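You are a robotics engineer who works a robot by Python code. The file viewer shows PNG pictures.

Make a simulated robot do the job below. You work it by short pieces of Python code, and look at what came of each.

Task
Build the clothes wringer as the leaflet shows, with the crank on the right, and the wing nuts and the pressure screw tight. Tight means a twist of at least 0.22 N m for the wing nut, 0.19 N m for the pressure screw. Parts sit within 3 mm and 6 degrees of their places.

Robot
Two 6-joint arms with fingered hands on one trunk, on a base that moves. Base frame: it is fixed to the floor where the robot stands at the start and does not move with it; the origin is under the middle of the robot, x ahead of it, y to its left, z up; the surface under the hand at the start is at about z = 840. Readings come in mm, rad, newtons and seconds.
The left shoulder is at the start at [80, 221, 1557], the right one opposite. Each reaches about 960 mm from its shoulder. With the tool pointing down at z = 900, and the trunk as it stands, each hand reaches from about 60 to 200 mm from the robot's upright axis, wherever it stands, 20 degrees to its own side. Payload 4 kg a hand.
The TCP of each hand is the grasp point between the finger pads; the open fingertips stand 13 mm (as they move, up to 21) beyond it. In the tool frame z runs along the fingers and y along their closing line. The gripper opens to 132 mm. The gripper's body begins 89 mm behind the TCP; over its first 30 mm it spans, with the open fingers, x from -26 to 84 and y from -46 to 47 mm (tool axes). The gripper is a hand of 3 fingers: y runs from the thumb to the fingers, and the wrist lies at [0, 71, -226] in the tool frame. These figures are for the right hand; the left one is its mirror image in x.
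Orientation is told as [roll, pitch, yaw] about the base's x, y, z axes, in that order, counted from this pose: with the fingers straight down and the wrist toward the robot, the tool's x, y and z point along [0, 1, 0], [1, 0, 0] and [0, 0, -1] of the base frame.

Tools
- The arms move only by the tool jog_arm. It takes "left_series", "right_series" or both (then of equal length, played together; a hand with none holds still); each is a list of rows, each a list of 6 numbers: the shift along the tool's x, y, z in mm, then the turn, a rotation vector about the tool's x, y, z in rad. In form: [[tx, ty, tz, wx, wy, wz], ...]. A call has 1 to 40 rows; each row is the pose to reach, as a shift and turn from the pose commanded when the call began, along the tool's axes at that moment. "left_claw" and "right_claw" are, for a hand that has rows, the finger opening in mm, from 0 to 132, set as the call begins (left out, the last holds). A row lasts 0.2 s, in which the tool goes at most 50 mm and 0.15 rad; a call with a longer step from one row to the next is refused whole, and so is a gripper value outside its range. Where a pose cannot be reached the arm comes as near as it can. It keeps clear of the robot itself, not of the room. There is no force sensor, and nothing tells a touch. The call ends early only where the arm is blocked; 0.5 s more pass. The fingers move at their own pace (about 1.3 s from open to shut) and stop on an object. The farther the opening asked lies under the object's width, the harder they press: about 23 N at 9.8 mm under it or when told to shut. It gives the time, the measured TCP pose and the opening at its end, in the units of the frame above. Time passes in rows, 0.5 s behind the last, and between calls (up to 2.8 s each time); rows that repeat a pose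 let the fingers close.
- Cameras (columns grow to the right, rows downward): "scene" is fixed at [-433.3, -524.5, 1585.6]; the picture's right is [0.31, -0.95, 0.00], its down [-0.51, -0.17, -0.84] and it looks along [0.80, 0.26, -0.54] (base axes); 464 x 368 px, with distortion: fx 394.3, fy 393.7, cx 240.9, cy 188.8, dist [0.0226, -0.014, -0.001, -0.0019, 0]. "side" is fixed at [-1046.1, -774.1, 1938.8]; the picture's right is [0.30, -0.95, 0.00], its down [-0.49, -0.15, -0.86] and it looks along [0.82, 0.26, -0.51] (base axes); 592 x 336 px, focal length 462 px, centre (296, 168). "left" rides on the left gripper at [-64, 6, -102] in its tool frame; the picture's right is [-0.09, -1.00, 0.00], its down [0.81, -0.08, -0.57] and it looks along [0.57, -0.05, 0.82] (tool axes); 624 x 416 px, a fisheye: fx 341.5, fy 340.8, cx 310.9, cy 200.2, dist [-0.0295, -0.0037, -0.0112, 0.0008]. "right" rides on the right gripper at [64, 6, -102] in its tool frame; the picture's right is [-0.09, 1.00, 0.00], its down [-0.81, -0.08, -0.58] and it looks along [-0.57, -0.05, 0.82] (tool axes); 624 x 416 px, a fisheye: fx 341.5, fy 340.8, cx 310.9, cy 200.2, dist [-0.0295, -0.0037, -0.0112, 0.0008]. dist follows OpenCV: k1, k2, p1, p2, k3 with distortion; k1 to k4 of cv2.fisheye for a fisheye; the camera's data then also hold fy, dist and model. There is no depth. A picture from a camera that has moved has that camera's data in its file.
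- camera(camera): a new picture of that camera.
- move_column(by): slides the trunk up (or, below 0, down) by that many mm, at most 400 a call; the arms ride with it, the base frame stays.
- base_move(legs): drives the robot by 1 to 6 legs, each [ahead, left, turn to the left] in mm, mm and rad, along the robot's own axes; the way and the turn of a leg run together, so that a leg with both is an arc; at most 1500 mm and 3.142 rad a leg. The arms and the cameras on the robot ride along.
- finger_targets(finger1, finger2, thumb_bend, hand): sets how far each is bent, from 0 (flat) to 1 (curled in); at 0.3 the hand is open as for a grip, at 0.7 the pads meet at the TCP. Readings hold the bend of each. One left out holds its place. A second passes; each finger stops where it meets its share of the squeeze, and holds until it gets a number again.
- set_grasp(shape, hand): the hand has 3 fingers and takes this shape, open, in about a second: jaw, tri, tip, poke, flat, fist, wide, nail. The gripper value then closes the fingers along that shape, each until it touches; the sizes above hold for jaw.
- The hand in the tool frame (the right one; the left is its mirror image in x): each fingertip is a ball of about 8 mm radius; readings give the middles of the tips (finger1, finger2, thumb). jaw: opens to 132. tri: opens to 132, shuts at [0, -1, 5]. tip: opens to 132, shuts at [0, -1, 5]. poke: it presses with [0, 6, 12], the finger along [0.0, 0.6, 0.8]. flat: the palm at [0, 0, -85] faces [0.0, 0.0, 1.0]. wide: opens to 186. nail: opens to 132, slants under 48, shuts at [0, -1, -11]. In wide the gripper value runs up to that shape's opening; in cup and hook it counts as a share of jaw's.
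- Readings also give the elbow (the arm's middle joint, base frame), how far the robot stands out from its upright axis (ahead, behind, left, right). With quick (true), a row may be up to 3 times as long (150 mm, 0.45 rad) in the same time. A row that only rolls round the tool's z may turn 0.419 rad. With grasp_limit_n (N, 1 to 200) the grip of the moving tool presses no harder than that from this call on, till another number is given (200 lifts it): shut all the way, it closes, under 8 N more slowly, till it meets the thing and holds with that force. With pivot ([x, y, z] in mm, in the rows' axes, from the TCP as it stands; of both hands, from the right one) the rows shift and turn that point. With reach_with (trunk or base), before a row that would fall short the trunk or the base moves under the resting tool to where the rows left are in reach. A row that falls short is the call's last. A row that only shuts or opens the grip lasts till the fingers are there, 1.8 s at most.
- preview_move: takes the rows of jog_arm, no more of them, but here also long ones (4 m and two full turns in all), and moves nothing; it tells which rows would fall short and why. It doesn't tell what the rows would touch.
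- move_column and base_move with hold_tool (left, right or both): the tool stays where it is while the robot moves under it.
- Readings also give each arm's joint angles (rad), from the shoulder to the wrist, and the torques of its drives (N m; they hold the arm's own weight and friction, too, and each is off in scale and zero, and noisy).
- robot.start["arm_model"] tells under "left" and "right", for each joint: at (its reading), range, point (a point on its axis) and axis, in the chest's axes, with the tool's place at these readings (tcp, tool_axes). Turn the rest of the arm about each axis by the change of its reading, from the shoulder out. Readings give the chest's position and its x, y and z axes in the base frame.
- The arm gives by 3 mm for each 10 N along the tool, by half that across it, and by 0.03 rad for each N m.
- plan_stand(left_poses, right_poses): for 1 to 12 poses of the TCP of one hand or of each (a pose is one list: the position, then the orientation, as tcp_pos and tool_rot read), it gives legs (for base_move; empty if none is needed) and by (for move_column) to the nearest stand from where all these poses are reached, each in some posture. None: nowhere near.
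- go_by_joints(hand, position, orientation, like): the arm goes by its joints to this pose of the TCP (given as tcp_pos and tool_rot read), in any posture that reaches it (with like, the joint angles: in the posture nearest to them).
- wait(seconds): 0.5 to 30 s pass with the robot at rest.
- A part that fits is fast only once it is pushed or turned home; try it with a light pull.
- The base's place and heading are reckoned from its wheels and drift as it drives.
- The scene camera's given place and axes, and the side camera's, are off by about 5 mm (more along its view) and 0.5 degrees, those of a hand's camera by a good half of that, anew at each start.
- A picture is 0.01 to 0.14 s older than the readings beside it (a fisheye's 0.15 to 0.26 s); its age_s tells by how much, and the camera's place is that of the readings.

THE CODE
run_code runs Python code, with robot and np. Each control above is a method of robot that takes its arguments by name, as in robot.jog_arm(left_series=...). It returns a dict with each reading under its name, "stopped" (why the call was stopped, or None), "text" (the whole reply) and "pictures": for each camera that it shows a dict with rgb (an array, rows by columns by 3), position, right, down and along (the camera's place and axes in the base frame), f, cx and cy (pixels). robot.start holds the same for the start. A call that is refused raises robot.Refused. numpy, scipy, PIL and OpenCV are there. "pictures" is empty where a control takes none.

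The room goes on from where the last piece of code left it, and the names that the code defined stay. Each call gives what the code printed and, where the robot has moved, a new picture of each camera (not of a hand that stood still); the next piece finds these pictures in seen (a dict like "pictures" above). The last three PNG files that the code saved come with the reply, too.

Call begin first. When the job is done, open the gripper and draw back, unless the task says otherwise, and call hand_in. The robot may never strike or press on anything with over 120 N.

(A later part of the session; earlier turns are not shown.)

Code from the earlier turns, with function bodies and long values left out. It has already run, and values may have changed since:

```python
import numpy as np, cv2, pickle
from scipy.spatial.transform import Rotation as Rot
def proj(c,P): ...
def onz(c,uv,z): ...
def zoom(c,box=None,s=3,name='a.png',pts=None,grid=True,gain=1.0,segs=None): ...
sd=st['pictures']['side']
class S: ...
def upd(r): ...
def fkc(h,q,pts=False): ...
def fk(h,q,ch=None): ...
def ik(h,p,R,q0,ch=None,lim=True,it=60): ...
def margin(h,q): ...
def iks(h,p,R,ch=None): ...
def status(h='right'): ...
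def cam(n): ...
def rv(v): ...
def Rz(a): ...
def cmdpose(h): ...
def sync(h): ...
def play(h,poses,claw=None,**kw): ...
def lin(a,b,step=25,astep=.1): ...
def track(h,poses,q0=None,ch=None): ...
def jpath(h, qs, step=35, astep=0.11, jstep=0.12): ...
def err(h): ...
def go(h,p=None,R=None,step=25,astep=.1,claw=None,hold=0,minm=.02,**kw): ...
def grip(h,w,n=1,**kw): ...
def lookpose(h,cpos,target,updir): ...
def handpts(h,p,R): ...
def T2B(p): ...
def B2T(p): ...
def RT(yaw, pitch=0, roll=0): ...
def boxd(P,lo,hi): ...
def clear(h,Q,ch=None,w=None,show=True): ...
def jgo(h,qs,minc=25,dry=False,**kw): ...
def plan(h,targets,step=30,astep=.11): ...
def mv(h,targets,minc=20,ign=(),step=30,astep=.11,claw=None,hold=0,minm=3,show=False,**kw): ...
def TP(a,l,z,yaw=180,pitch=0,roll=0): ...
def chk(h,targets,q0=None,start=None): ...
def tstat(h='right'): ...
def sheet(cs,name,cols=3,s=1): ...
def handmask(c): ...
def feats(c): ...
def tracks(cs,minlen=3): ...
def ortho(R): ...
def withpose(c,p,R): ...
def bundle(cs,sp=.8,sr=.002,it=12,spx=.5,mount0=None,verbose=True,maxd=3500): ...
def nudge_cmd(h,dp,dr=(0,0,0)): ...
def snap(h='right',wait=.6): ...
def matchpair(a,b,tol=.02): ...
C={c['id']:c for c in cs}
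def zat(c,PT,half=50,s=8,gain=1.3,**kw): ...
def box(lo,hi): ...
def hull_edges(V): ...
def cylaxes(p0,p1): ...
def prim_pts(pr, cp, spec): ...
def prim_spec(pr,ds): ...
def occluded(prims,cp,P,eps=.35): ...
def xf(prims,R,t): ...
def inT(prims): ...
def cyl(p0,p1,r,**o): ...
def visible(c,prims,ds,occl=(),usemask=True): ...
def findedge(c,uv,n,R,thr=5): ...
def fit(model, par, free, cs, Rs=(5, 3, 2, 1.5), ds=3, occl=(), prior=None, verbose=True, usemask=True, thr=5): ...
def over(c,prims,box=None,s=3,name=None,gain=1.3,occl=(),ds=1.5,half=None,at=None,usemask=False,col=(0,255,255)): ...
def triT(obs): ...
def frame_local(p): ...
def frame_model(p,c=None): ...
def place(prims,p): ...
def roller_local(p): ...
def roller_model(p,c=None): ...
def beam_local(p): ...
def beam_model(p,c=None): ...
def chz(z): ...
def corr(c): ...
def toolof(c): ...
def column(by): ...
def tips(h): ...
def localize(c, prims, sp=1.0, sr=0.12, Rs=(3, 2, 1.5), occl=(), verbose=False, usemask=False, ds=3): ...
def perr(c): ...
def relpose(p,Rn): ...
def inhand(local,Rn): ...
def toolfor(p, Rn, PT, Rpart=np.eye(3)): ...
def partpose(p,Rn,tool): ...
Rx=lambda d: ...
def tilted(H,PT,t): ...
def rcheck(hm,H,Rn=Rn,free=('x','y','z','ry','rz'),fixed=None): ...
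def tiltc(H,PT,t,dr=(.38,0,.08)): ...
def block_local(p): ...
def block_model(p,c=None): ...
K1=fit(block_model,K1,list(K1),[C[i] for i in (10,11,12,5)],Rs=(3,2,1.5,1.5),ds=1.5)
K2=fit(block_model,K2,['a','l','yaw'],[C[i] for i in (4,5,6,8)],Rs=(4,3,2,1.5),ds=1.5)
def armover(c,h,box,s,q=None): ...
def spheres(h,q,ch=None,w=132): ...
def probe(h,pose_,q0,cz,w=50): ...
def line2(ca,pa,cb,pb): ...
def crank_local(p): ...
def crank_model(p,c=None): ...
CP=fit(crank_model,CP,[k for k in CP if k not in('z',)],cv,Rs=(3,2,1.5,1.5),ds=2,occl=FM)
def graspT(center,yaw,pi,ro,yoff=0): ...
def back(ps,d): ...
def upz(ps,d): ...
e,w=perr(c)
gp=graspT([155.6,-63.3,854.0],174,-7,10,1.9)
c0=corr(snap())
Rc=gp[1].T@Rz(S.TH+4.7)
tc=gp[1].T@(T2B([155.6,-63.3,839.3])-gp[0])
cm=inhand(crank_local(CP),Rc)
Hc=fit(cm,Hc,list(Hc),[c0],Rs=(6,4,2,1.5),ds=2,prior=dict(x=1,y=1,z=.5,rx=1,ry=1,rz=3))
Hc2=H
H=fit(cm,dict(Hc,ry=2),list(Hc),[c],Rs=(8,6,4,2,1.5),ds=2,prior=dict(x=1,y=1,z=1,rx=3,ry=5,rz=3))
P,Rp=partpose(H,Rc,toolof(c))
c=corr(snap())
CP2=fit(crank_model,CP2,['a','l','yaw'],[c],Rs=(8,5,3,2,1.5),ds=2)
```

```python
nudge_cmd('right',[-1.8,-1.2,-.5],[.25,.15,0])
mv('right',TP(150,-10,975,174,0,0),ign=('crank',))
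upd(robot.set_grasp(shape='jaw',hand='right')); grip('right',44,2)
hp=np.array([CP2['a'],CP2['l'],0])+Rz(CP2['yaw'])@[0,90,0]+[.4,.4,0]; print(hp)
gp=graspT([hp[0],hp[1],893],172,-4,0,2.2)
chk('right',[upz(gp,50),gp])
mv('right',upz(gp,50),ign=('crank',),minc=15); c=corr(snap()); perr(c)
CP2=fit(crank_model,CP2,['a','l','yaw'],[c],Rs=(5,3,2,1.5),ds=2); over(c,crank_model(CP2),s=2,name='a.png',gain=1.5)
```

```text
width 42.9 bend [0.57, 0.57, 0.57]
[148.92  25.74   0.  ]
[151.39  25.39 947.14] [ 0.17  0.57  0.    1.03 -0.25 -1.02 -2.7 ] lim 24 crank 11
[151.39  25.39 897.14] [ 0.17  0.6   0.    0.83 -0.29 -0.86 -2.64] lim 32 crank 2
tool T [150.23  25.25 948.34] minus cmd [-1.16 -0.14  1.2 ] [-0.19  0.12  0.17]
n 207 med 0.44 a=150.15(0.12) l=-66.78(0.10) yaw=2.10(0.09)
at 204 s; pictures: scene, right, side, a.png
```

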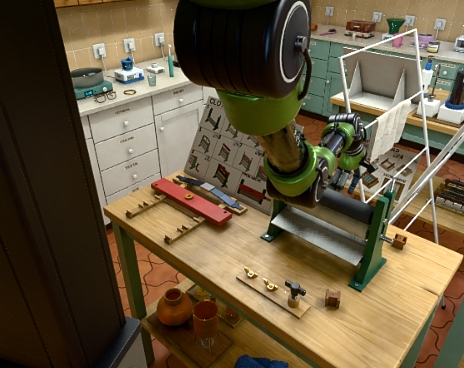

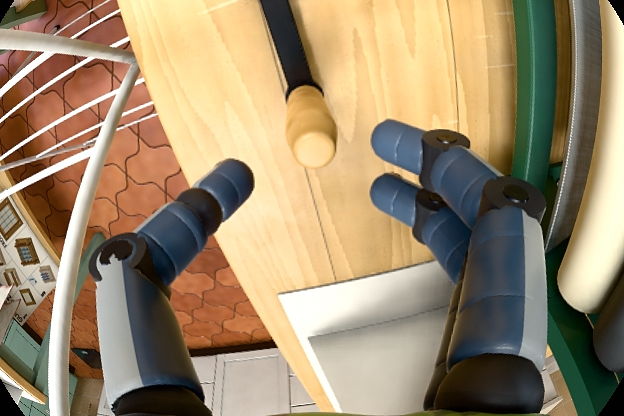

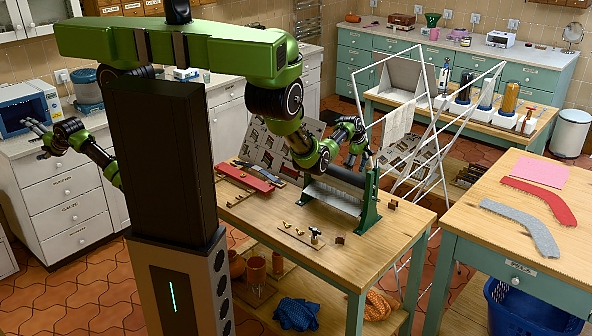

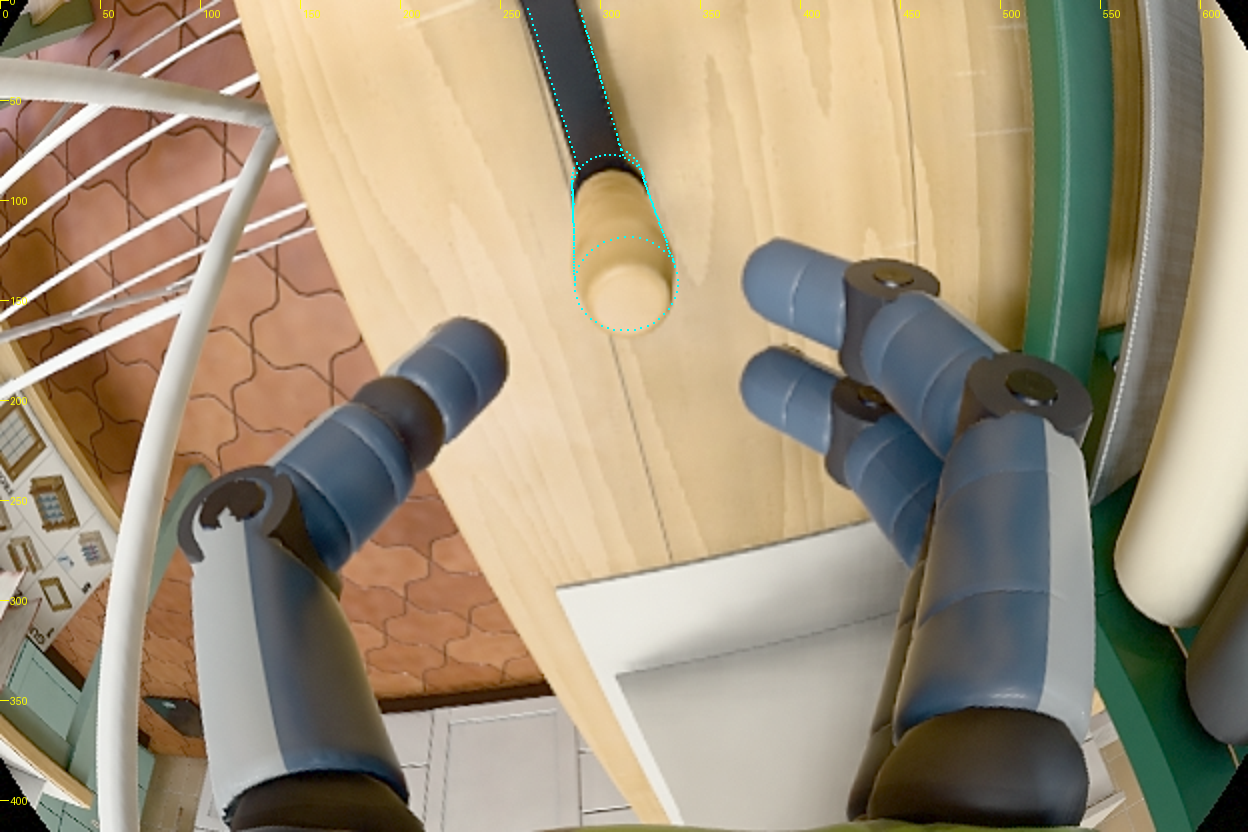

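```python
gp=graspT([148.3,24.4,893],172,-4,0,2.2)
mv('right',gp,step=8,ign=('crank',),minc=15); grip('right',0,2); print(S.r['right_fingertips']); tstat()
c0=corr(snap())
mv('right',upz(gp,40),step=6,ign=('crank',),minc=15); c1=corr(snap()); tstat(); print(S.r['right_fingertips'])
mv('right',upz(gp,80),step=6,ign=('crank',),minc=15); c2=corr(snap()); tstat(); print(S.r['right_fingertips'])
sheet([zoom(c,(170,0,450,280),2.2,None,gain=1.5) for c in (c0,c1,c2)],'a.png',3)
```

```text
width 14.9 bend [0.67, 0.65, 0.65]
[[12.6, 14.0, 5.4], [-12.7, 16.5, 6.3], [-0.1, -16.0, 4.2]]
right t=207 T [149.83  23.58 895.9 ] err [-0.94 -0.48 -1.24] [-0.16  0.09  0.14] w 14.9 q [ 0.18  0.58  0.    0.87 -0.28 -0.87 -2.66] tau [ 1.94 21.06  2.34 10.57  0.27  0.69 -0.11]
right t=210 T [148.83  25.65 938.3 ] err [-1.94  1.6   1.16] [-0.16  0.09  0.14] w 15.0 q [ 0.17  0.55  0.    1.03 -0.26 -1.   -2.7 ] tau [ 1.92 22.2   2.28 10.47  0.11  0.92 -0.09]
[[12.3, 13.1, 4.9], [-11.3, 15.1, 4.7], [0.0, -16.1, 2.7]]
right t=213 T [151.3   24.21 976.8 ] err [ 0.53  0.16 -0.34] [-0.18 -0.02  0.14] w 15.0 q [ 0.18  0.55  0.    1.16 -0.24 -1.12 -2.73] tau [ 1.82 21.77  2.38 10.12  0.09  0.86 -0.1 ]
[[12.3, 13.1, 4.9], [-11.3, 15.1, 4.7], [0.0, -16.1, 2.7]]
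at 213 s; pictures: scene, right, side, a.png
```

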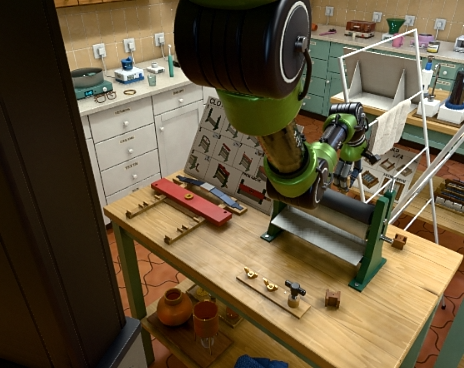

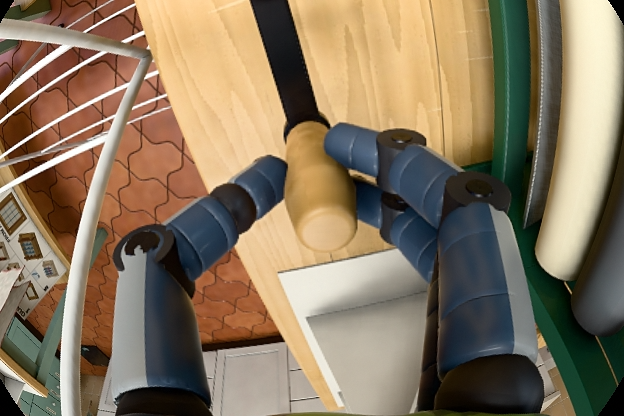

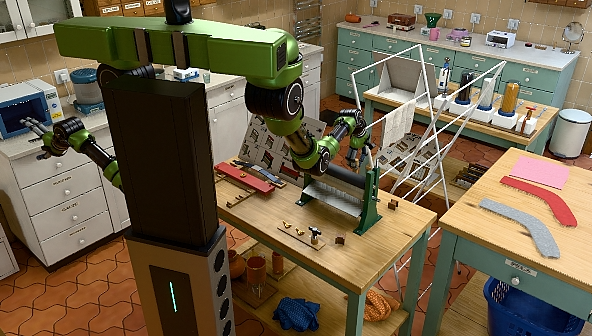

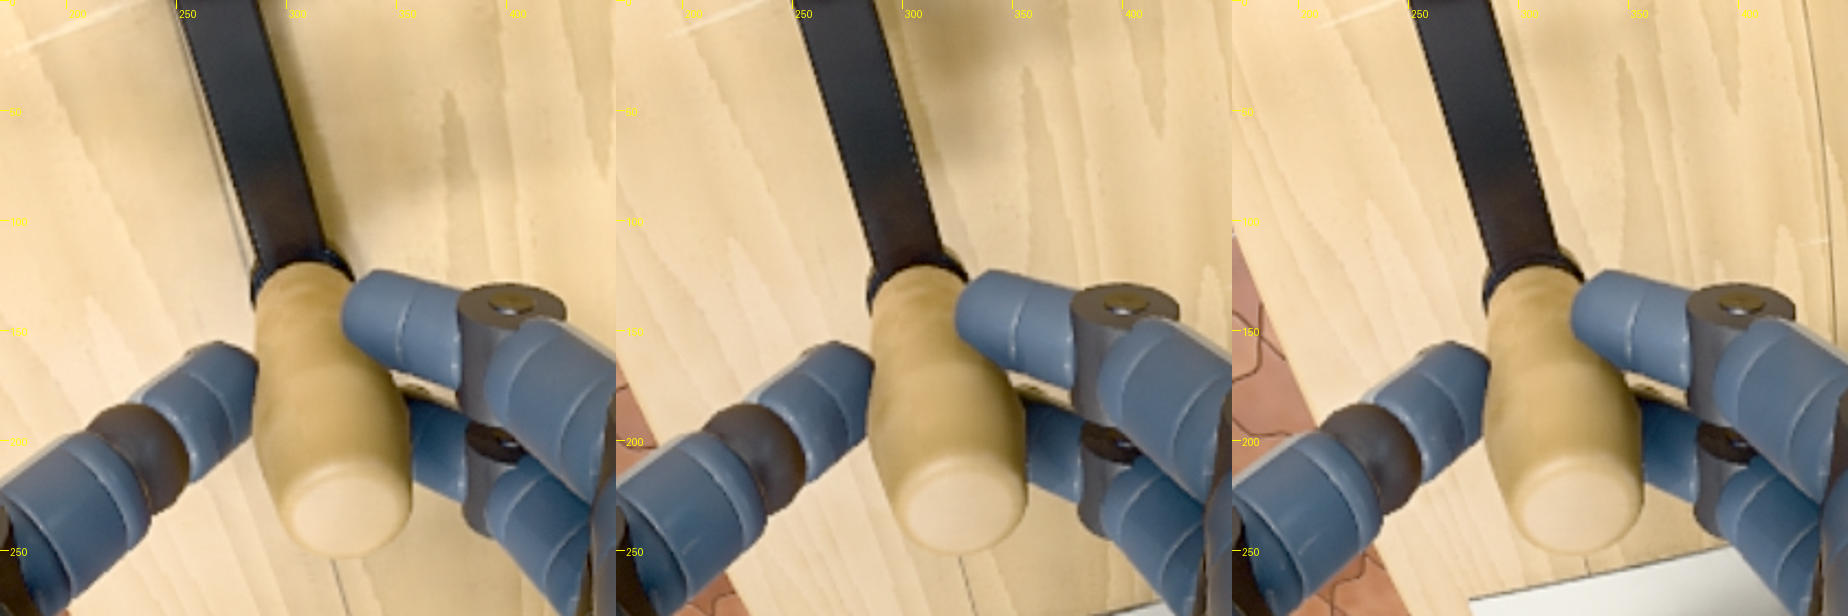

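```python
del S.obs['crank']
mv('right',TP(140,24,1065,165,-4,0),step=15,astep=.04); column(85)
tg=[TP(-130,20,1150,155,-4,0),TP(-150,-60,1120,130,-4,0),TP(-130,-230,1020,95,-4,0),TP(-112,-258,945,55,-4,0),TP(-105,-262,897,48,-4,0)]
chk('right',tg)
a=cmdpose('right')
for b in tg:
    for p,R in lin(a,b,60,.3): print(B2T(p+R@[88,12,58]),end=' ')
    print(); a=b
```

```text
chest [-78.5, -168.4, 1583.0]
[-130.   20. 1150.] [-0.06 -0.05  0.    2.25 -0.49 -1.76 -2.44] lim 24 postL 88
[-150.  -60. 1120.] [ 0.12 -0.16  0.    2.27 -0.59 -1.79 -2.2 ] lim 21 postR 76
[-130. -230. 1020.] [ 0.63 -0.11  0.    1.92 -0.6  -1.59 -1.96] lim 25 postR 68
[-112. -258.  945.] [ 0.69  0.05  0.    1.53 -0.6  -1.77 -1.31] lim 24 postR 29
[-105. -262.  897.] [ 0.7   0.11  0.    1.31 -0.57 -1.7  -1.13] lim 27 postR 15
[  44.95  -56.27 1092.98] [ -11.79  -55.59 1092.98] [ -68.49  -54.82 1092.98] [-125.13  -53.95 1092.98] [-181.71  -52.99 1092.98] 
[-206.28  -80.06 1077.98] [-227.71 -104.3  1062.98] 
[-228.54 -134.46 1037.98] [-227.43 -163.88 1012.98] [-224.29 -192.86  987.98] [-219.06 -221.71  962.98] 
[-208.75 -210.73  937.98] [-193.87 -201.29  912.98] [-174.9  -194.41  887.98] 
[-159.68 -191.21  839.98]
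at 217 s; pictures: scene, right, left, side
```

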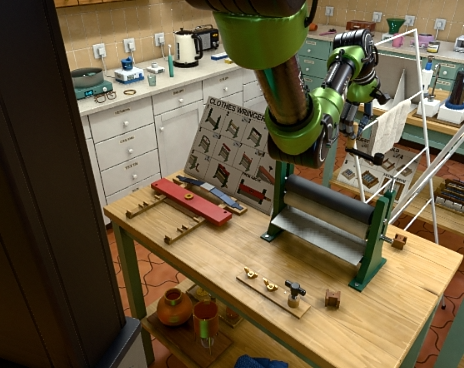

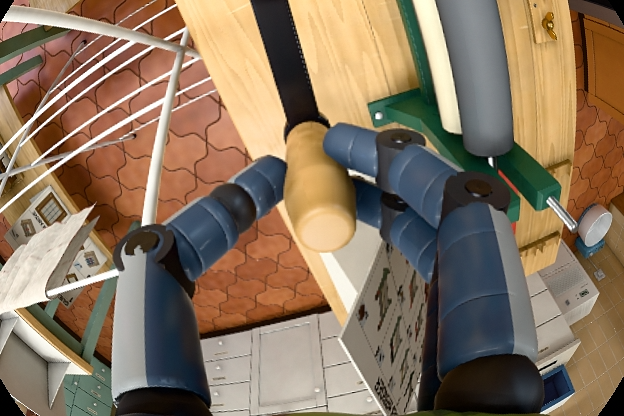

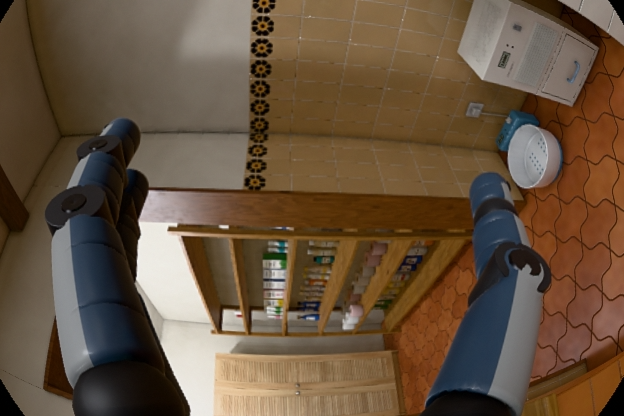

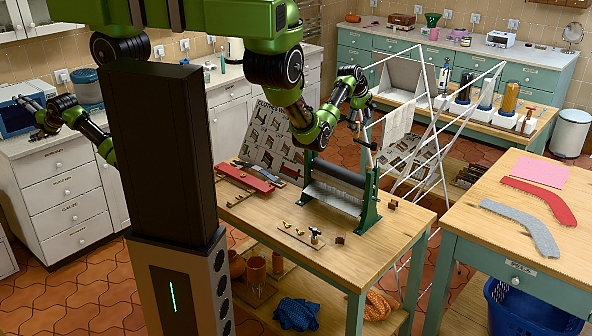

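```python
print(B2T(onz(C[10],[(137,0),(100,62),(76,125)],839.5))); print(B2T(onz(sd,[(361.5,288),(437,214)],839.5)))
tg=[TP(-130,20,1150,155,-4,0),TP(-150,-60,1120,130,-4,0),TP(-160,-230,1020,95,-4,0),TP(-160,-262,945,55,-4,0),TP(-160,-265,910,48,-4,0)]
chk('right',tg)
zoom(C[10],(0,0,320,260),4,'a.png',pts=proj(C[10],T2B(np.array([[a,-310,839.5] for a in range(-280,240,20)]))))
```

```text
[[-130.02 -311.2   839.5 ]
 [ -58.34 -310.18  839.5 ]
 [  21.76 -302.71  839.5 ]]
[[-303.54 -314.29  839.5 ]
 [ 231.36 -315.45  839.5 ]]
[-130.   20. 1150.] [-0.06 -0.05  0.    2.25 -0.49 -1.76 -2.44] lim 24 postL 88
[-150.  -60. 1120.] [ 0.12 -0.16  0.    2.27 -0.59 -1.79 -2.2 ] lim 21 postR 76
[-160. -230. 1020.] [ 0.65 -0.19  0.    1.99 -0.59 -1.57 -1.97] lim 25 postR 73
[-160. -262.  945.] [ 0.74 -0.07  0.    1.66 -0.61 -1.75 -1.36] lim 25 postR 64
[-160. -265.  910.] [ 0.75 -0.04  0.    1.52 -0.58 -1.72 -1.21] lim 27 postR 55
at 217 s; pictures: a.png
```

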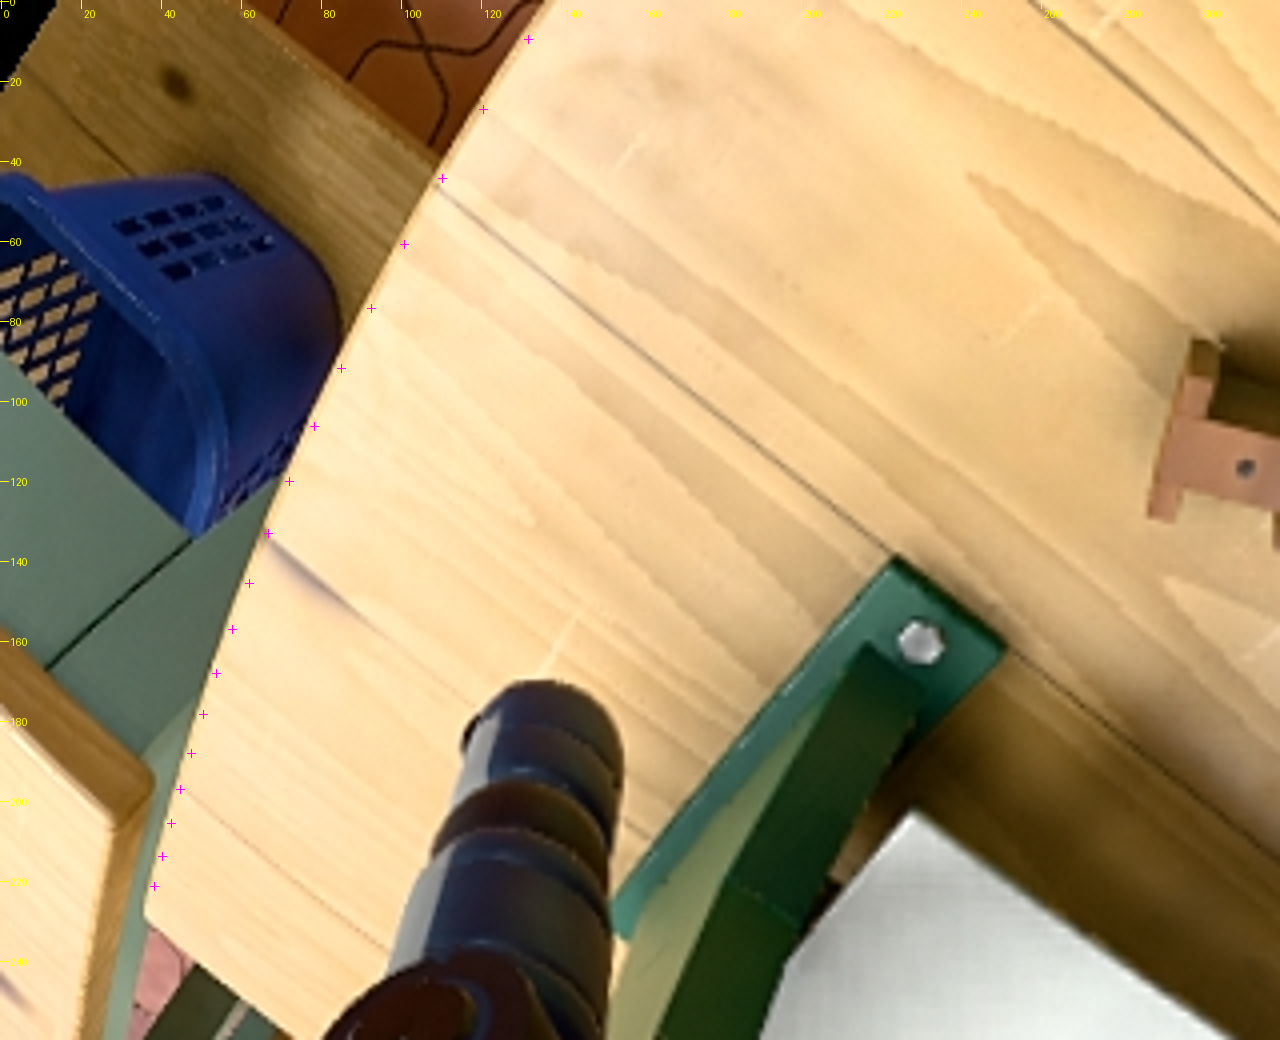

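```python
tg=[TP(-130,20,1150,155,-4,0),TP(-150,-60,1120,130,-4,0),TP(-160,-230,1020,95,-4,0),TP(-160,-260,945,55,-4,0),TP(-160,-260,910,48,-4,0)]
mv('right',tg,step=20,astep=.06); c3=corr(snap()); tstat(); print(S.r['right_fingertips'])
sheet([zoom(c,(170,0,450,280),2.2,None,gain=1.5) for c in (c0,c2,c3)],'a.png',3)
```

```text
right t=228 T [-159.74 -259.47  909.2 ] err [ 0.26  0.53 -0.8 ] [-0.27 -0.14  0.35] w 15.0 q [ 0.75 -0.05  0.    1.53 -0.58 -1.72 -1.2 ] tau [ 1.94  8.74  2.29  9.54 -0.23 -0.12 -0.14]
[[12.3, 11.9, 3.9], [-11.3, 15.1, 4.7], [-0.7, -15.3, 3.7]]
at 228 s; pictures: scene, right, side, a.png
```

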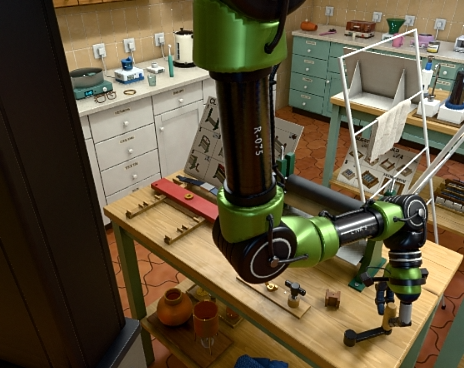

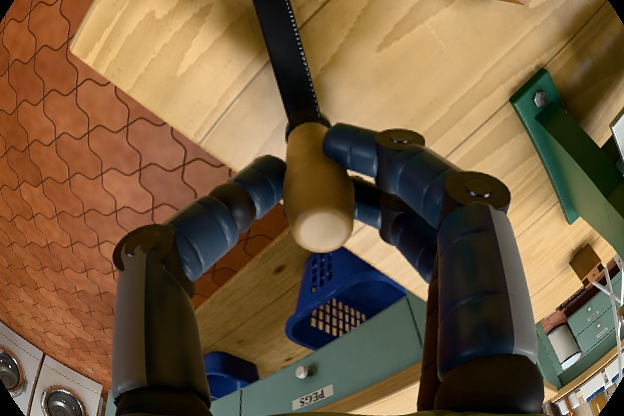

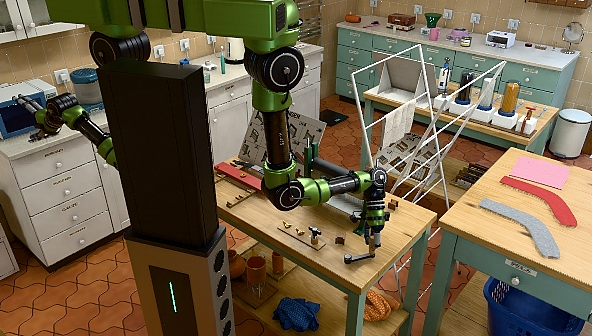

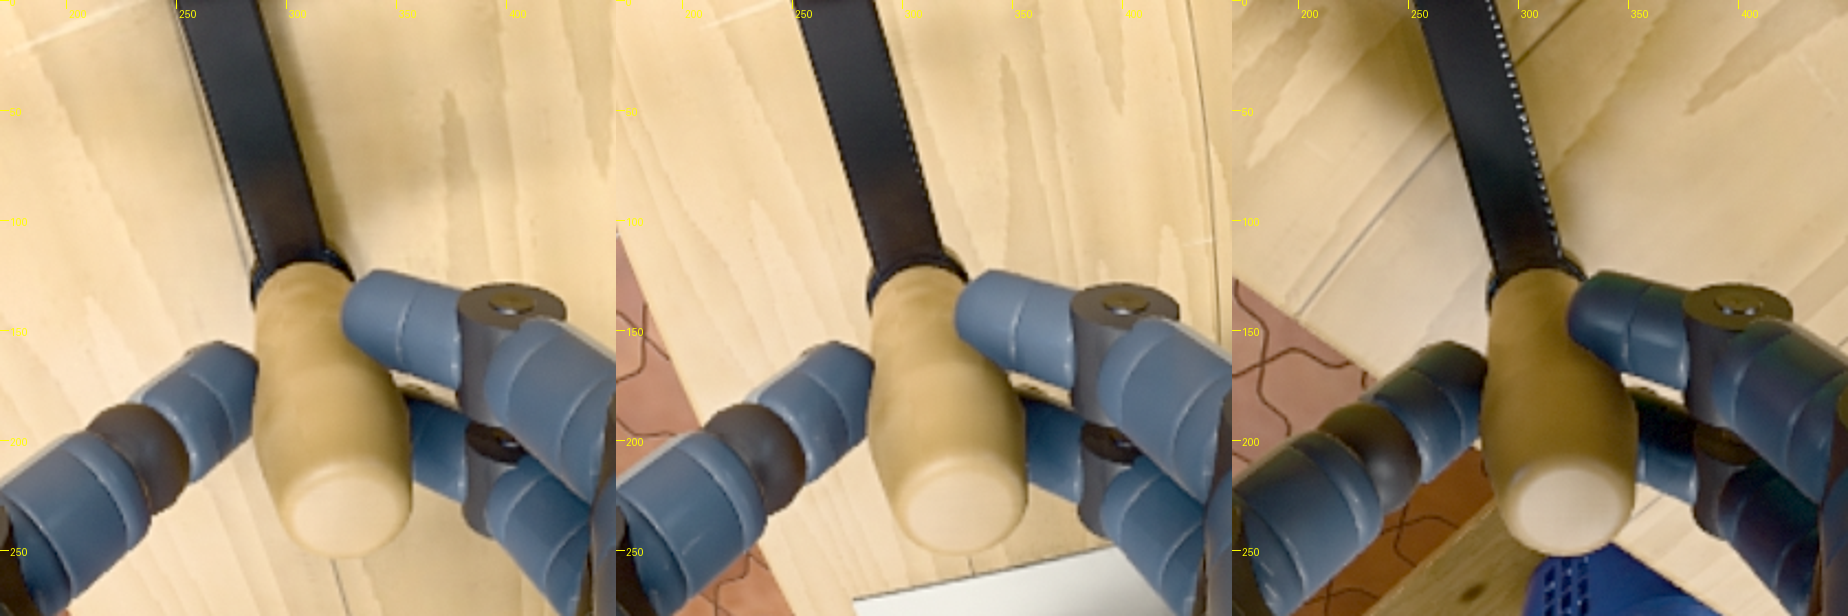

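```python
mv('right',TP(-160,-260,896,48,-4,0),step=2.5); upd(robot.wait(seconds=.5)); tstat()
grip('right',24,2); grip('right',48,2)
mv('right',TP(-160,-260,955,48,-8,0),step=10); c=corr(snap()); tstat()
S.obs['crank']=([-172,-274,839],[-148,-248,927])
gb=graspT([K1['a'],K1['l'],863.0],K1['yaw']-90,0,0)
tg=[TP(-180,-240,1000,30,-38,0),TP(-180,-150,1000,-30,-38,0),TP(-160,-126,940,-60,-10,0),upz(gb,35),gb]
chk('right',tg)
```

```text
right t=230 T [-159.6  -261.81  895.8 ] err [ 0.4  -1.81 -0.2 ] [-0.03  0.03  0.31] w 14.9 q [ 0.75 -0.04  0.    1.48 -0.58 -1.68 -1.18] tau [ 2.06  8.29  2.32  9.23 -0.11 -0.18 -0.09]
width 26.0 bend [0.63, 0.63, 0.62]
width 48.8 bend [0.56, 0.56, 0.55]
right t=235 T [-161.96 -259.89  956.4 ] err [-1.96  0.11  1.4 ] [-0.24  0.13  0.19] w 49.0 q [ 0.79 -0.08  0.    1.71 -0.54 -1.8  -1.3 ] tau [ 1.93  7.62  2.31  9.44 -0.05  0.08 -0.06]
[-180. -240. 1000.] [ 1.11 -0.28  0.    1.98 -0.04 -1.72 -1.23] lim 20 crank 18
[-180. -150. 1000.] [ 0.44 -0.46  0.    2.11  0.02 -1.68  0.49] lim 29 crank 49
[-160. -126.  940.] [ 0.57 -0.15  0.    1.73  0.42 -1.9   0.96] lim 10 screw 37
[-157.2  -126.17  902.3 ] [ 0.66 -0.06  0.    1.5   0.52 -1.92  0.89] lim 9 screw 29
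[-157.2  -126.17  867.3 ] [ 0.66 -0.03  0.    1.36  0.51 -1.82  0.83] lim 13 screw 12
at 235 s; pictures: scene, right, side
```

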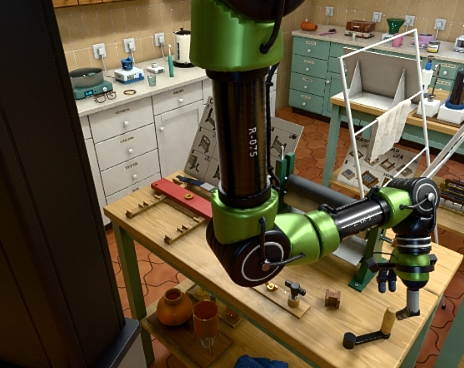

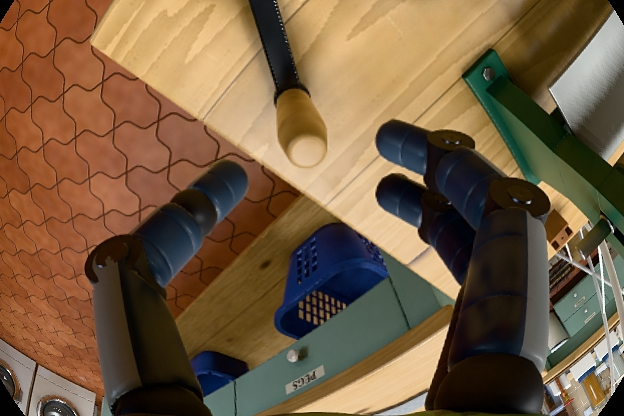

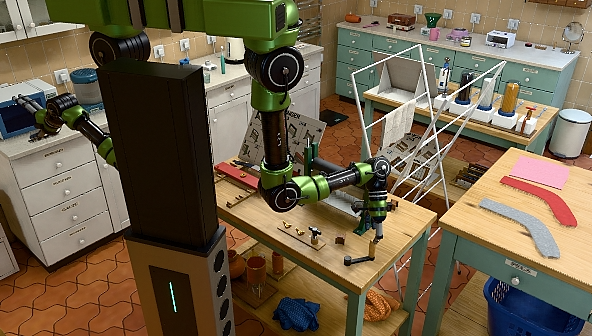

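```python
mv('right',tg[:4],step=20,astep=.08,minc=15)
c=corr(snap()); e,w=perr(c); tstat()
K1.update(h=30)
Kc=fit(block_model,K1,['a','l','yaw'],[c],Rs=(5,3,2,1.5),ds=1.5)
print('in cmd coords',Kc['a']-e[0],Kc['l']-e[1],Kc['yaw']-w[2])
over(c,block_model(Kc),(200,60,440,280),4.5,name='a.png',gain=1.5)
```

```text
NOTE ["right hand out of reach, approached as far as the arm can: row 17 (row 17: the arm would meet the robot's body; short by 7.0 mm and 0.087 rad)"]
Traceback (most recent call last):
  File "code66", line 2, in <module>
    mv('right',tg[:4],step=20,astep=.08,minc=15)
    ~~^^^^^^^^^^^^^^^^^^^^^^^^^^^^^^^^^^^^^^^^^^
Exception: move fell short
at 240 s; pictures: scene, right, side
```

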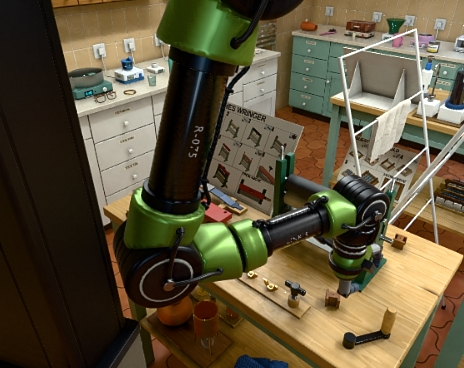

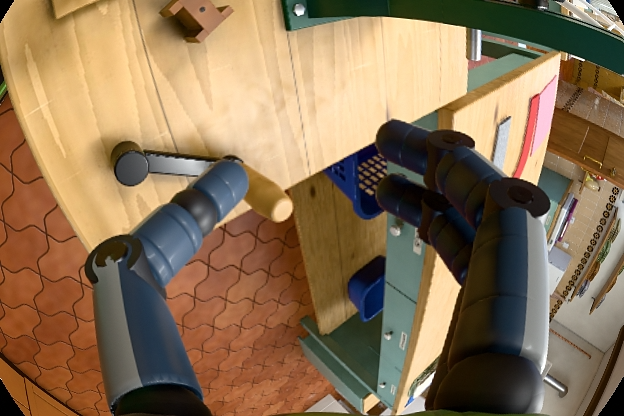

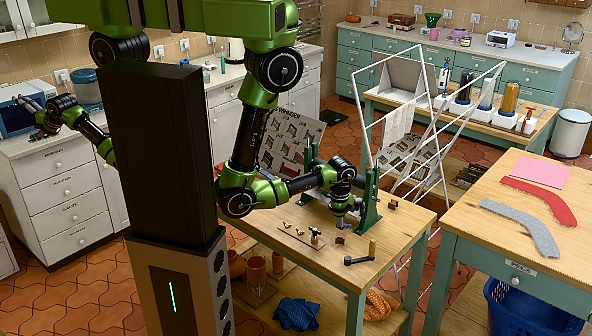

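```python
tstat(); print(S.r['right_elbow'],S.r['chest position'],S.r['right_tool_rot'])
def preview(h,targets,step=30,astep=.11):
    ps,Q=plan(h,targets,step,astep); p0,Rr=cmdpose(h)
    if len(ps)>40: ps=[ps[int(i)] for i in np.linspace(0,len(ps)-1,40)]
    rows=[np.r_[Rr.T@(p-p0),Rot.from_matrix(Rr.T@R).as_rotvec()].tolist() for p,R in ps]
    print(robot.preview_move(**{h+'_series':rows})['text'].split('\n')[0])
tg=[TP(-140,-185,985,-8,-32,0),TP(-140,-150,975,-35,-27,0),TP(-157,-126,935,-60,-10,0),upz(gb,35)]
chk('right',tg); preview('right',tg+[gb])
```

```text
right t=240 T [-179.42 -189.54  999.1 ] err [0. 0. 0.] [0. 0. 0.] w 49.0 q [ 0.81 -0.45  0.    2.1  -0.02 -1.69 -0.35] tau [ 2.52  1.17  2.38  9.56  0.47  0.48 -0.15]
[-92.0, -294.0, 1230.3] [-82.1, -167.6, 1583.7] [-0.006, -0.664, -0.463]
[-140. -185.  985.] [ 0.68 -0.28  0.    1.96 -0.02 -1.82 -0.14] lim 18 postR 63
[-140. -150.  975.] [ 0.49 -0.23  0.    1.9   0.12 -1.87  0.55] lim 13 postR 55
[-157. -126.  935.] [ 0.56 -0.14  0.    1.71  0.42 -1.89  0.96] lim 10 screw 37
[-157.2  -126.17  902.3 ] [ 0.66 -0.05  0.    1.5   0.53 -1.91  0.89] lim 9 screw 29
every row is in reach
at 240 s; pictures: scene, side
```

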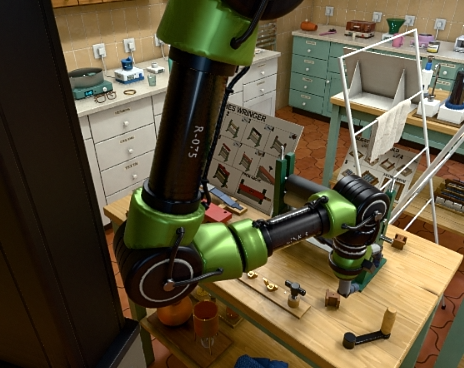

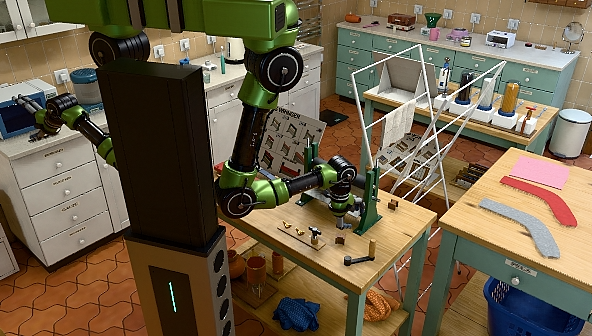

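```python
mv('right',tg,step=20,astep=.08,minc=15)
c=corr(snap()); e,w=perr(c); tstat()
K1.update(h=30)
Kc=fit(block_model,K1,['a','l','yaw'],[c],Rs=(5,3,2,1.5),ds=1.5)
print('in cmd coords',Kc['a']-e[0],Kc['l']-e[1],Kc['yaw']-w[2])
over(c,block_model(Kc),(200,60,440,280),4.5,name='a.png',gain=1.5)
```

```text
tool T [-157.74 -127.27  905.01] minus cmd [-0.54 -1.1   2.71] [ 0.1  -0.28  0.09]
right t=245 T [-157.62 -126.83  903.9 ] err [-0.42 -0.66  1.6 ] [-0.02 -0.21 -0.  ] w 49.0 q [ 0.67 -0.07  0.    1.52  0.53 -1.92  0.88] tau [ 1.8   7.64  2.28  9.3   0.89 -0.24 -0.08]
n 223 med 0.38 a=-157.75(0.05) l=-127.45(0.03) yaw=28.11(0.13)
in cmd coords -157.2053962984139 -126.35018757319222 28.023484083293773
at 245 s; pictures: scene, right, side, a.png
```

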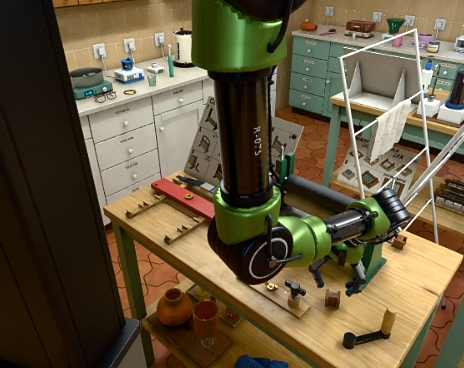

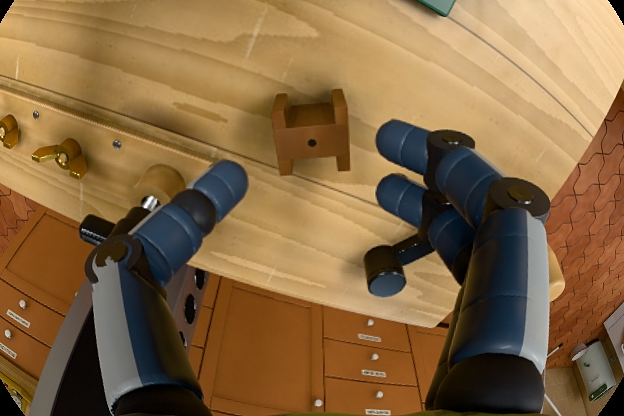

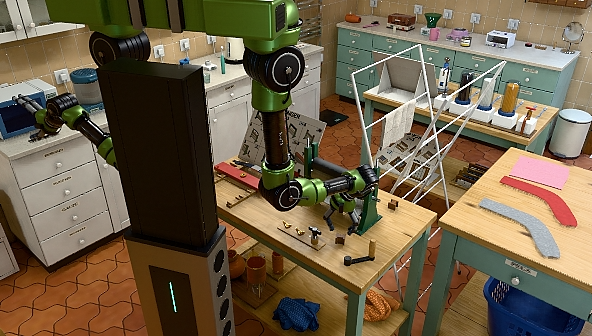

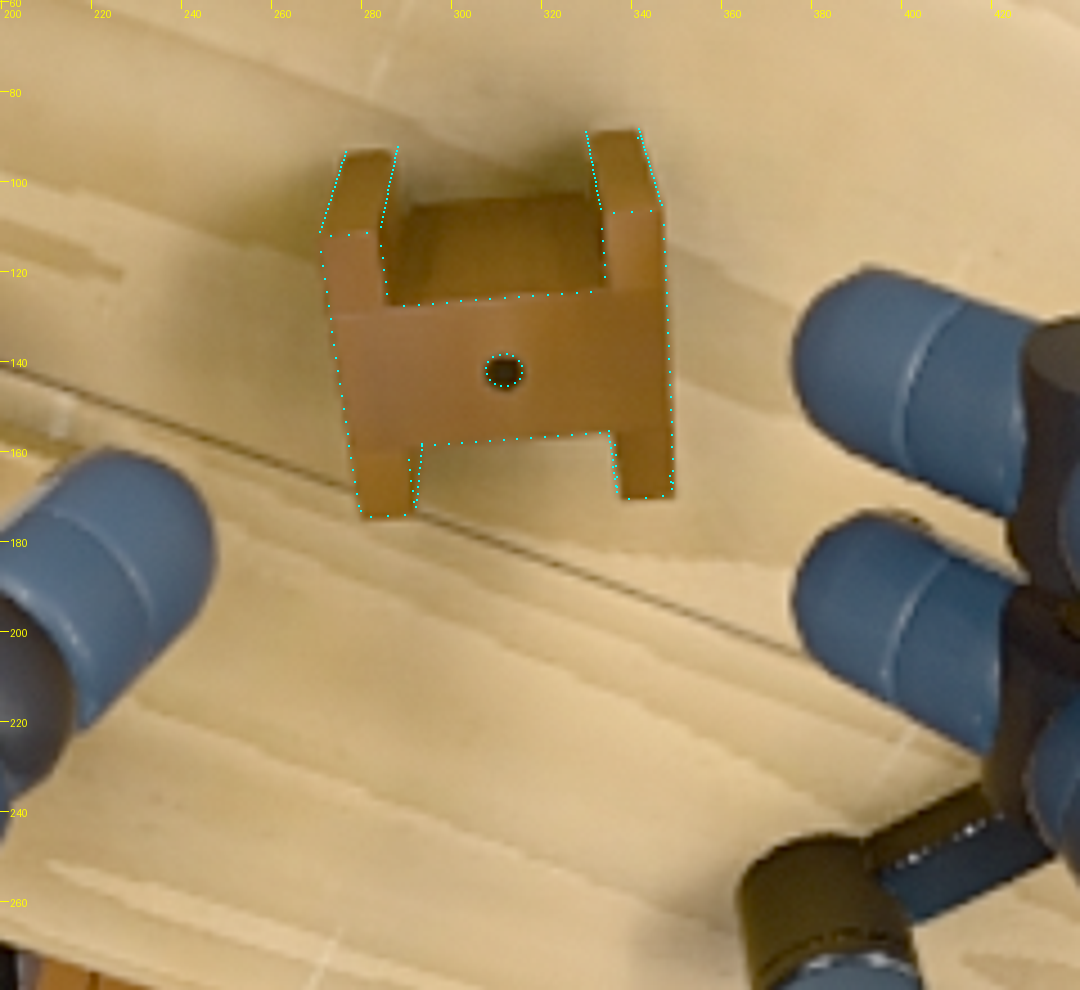

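```python
nudge_cmd('right',[-.5,-.9,2.0],[.05,-.25,0])
gb=graspT([-157.5,-127.0,862.5],28.1-90,0,0)
mv('right',gb,step=6,minc=8,ign=('table',)); tstat()
grip('right',22,2); print(S.r['right_fingertips'])
mv('right',upz(gb,30),step=6,minc=8,ign=('table',)); c=corr(snap()); tstat()
Rb=gb[1].T@Rz(S.TH+28.1); bm=inhand(block_local(K1),Rb); print(Rb)
Hb=dict(x=0,y=0,z=-2.7,rx=0,ry=0,rz=0)
Hb=fit(bm,Hb,list(Hb),[c],Rs=(6,4,2,1.5),ds=1.2,usemask=False,prior=dict(rx=2,ry=2))
over(c,bm(Hb,c),(220,80,420,260),5.5,name='a.png',gain=1.5)
```

```text
right t=247 T [-156.66 -126.53  864.8 ] err [ 0.84  0.47 -2.  ] [0.48 0.32 0.09] w 49.0 q [ 0.67 -0.03  0.    1.36  0.51 -1.83  0.82] tau [ 1.64  8.55  2.27  8.59  0.85 -0.17 -0.09]
width 31.7 bend [0.62, 0.62, 0.6]
[[12.6, 22.2, 4.9], [-12.8, 21.9, 3.4], [-0.5, -21.8, 3.0]]
right t=250 T [-156.89 -126.52  896.4 ] err [ 0.61  0.48 -0.4 ] [0.38 0.27 0.09] w 31.7 q [ 0.67 -0.05  0.    1.48  0.53 -1.91  0.87] tau [ 1.97  8.16  2.45  8.81  0.95 -0.28 -0.08]
[[ 1.  0.  0.]
 [ 0. -1.  0.]
 [ 0.  0. -1.]]
n 256 med 0.34 x=-0.39(0.07) y=0.66(0.02) z=-5.56(0.11) rx=1.39(0.14) ry=-1.00(0.22) rz=-0.40(0.10)
at 250 s; pictures: scene, right, side, a.png
```

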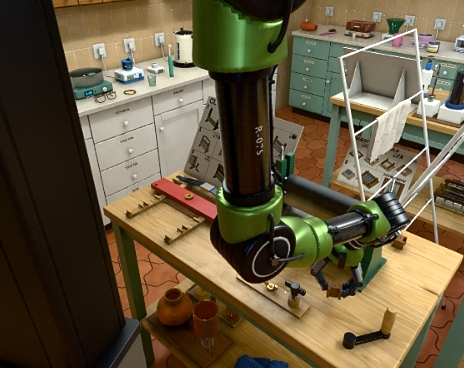

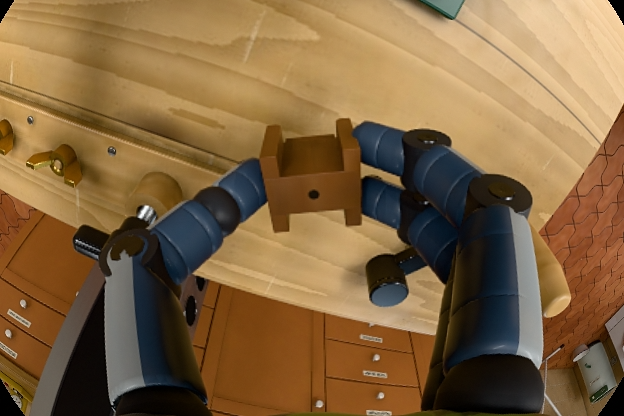

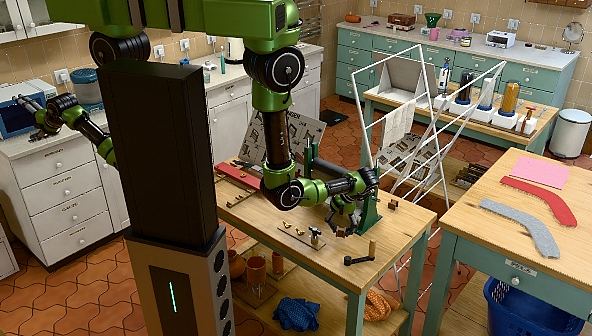

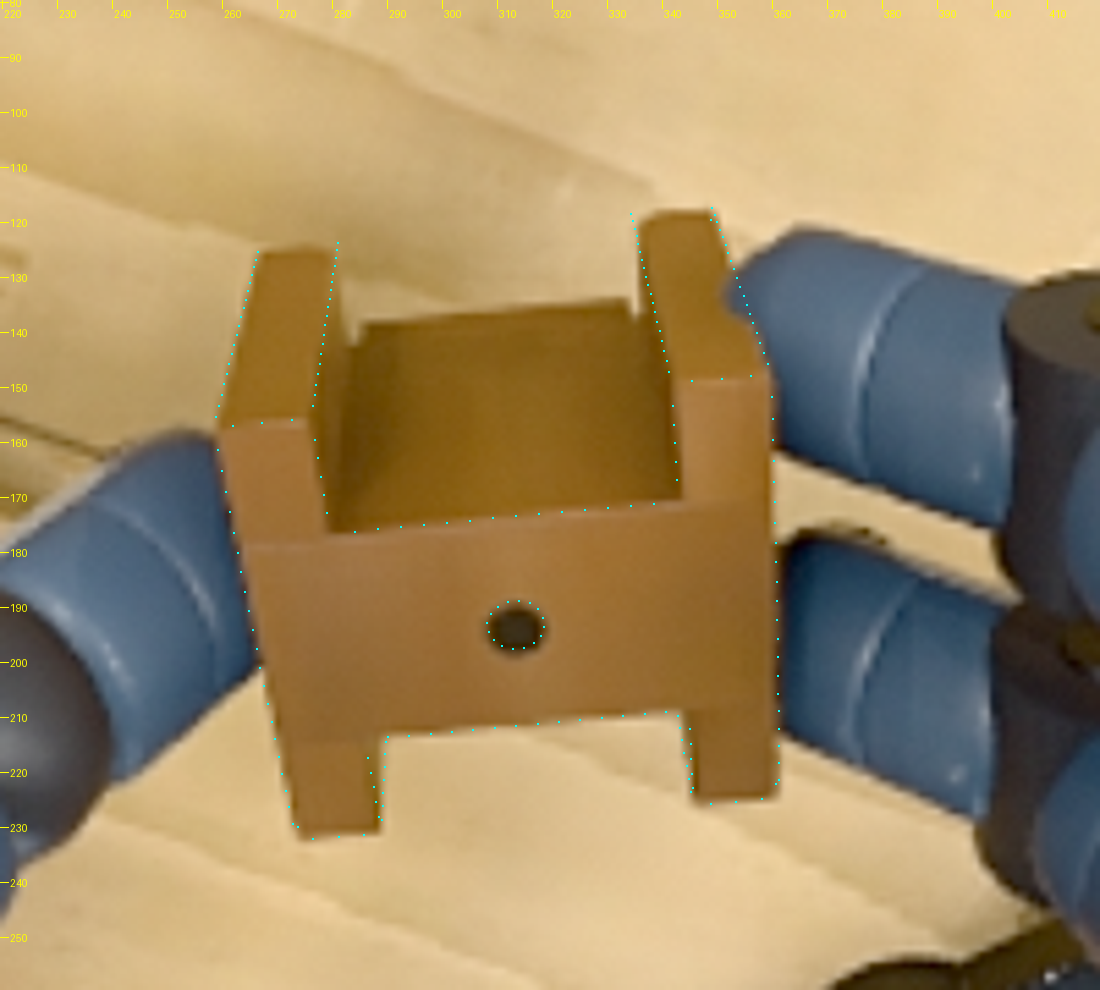

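```python
def block_local(p):
    h=p['h']; w,g,o,fw=p['w'],p['g'],p['o'],p['fw']; hf=p['hf']
    pr=[('poly',box([-w,-g,-hf],[w,g,0]),{'edges':[(1,3),(5,7)]}),('poly',box([-w,-g+1,-h],[w,g-1,-hf]),{'edges':[(0,2),(4,6)]})]
    for s in (1,-1):
        V=np.vstack([box([-fw,s*g,-hf],[fw,s*o,0]),[[-w,s*g,0],[w,s*g,0]]])
        pr.append(('poly',V,{'edges':[(0,1),(2,3),(4,5),(6,7),(1,3),(5,7),(3,7),(2,6),(1,8),(5,9),(0,2),(4,6)]}))
    pr.append(cyl([0,0,-1],[0,0,0],1.6,rims=(1,),sil=False,hollow=True))
    return pr
K1.update(hf=27,h=30,w=7.9,fw=16); K2.update(hf=27,h=30,w=7.9,fw=16)
def bm_free(p,c): return inhand(block_local(p),Rb)(p,c)
pp=fit(bm_free,dict(K1,**Hb),list(Hb)+['hf','h','w','g','fw'],[c],Rs=(3,2,1.5),ds=1.0,usemask=False,prior=dict(rx=2,ry=2,hf=1,h=1,fw=.2))
bm=inhand(block_local(K1),Rb); Hb=fit(bm,Hb,list(Hb),[c],Rs=(3,2,1.5),ds=1.0,usemask=False,prior=dict(rx=2,ry=2))
tg=[TP(-150,-100,960,-90,0,0),TP(-130,30,1080,-115,0,0),TP(-90,110,1165,-105,0,0),toolfor(Hb,Rb,[0,145,1168]),toolfor(Hb,Rb,[0,145,1062])]
chk('right',tg); preview('right',tg)
```

```text
n 330 med 0.27 x=-0.82(0.11) y=0.58(0.02) z=-4.92(0.15) rx=1.38(0.12) ry=-0.45(0.25) rz=-0.21(0.08) hf=27.89(0.35) h=31.29(0.33) w=7.99(0.05) g=10.80(0.03) fw=16.06(0.07)
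n 332 med 0.38 x=-0.52(0.07) y=0.63(0.02) z=-5.37(0.10) rx=1.15(0.14) ry=0.29(0.14) rz=-0.47(0.09)
[-150. -100.  960.] [ 0.62 -0.15  0.    1.77  0.69 -1.74  1.43] lim 12 postR 32
[-130.   30. 1080.] [ 0.19 -0.15  0.    2.11  0.54 -1.51  2.32] lim 30 postR 40
[ -90.  110. 1165.] [ 0.03  0.13  0.    2.07  0.55 -1.72  2.43] lim 29 postL 53
[   0.5   145.52 1162.62] [ 0.04  0.41  0.    1.67  0.64 -1.75  2.18] lim 25 postL 23
[   0.5   145.52 1056.62] [ 0.04  0.33  0.    1.46  0.62 -1.52  2.01] lim 30 rollers 1
every row is in reach
at 250 s; pictures: scene, side
```

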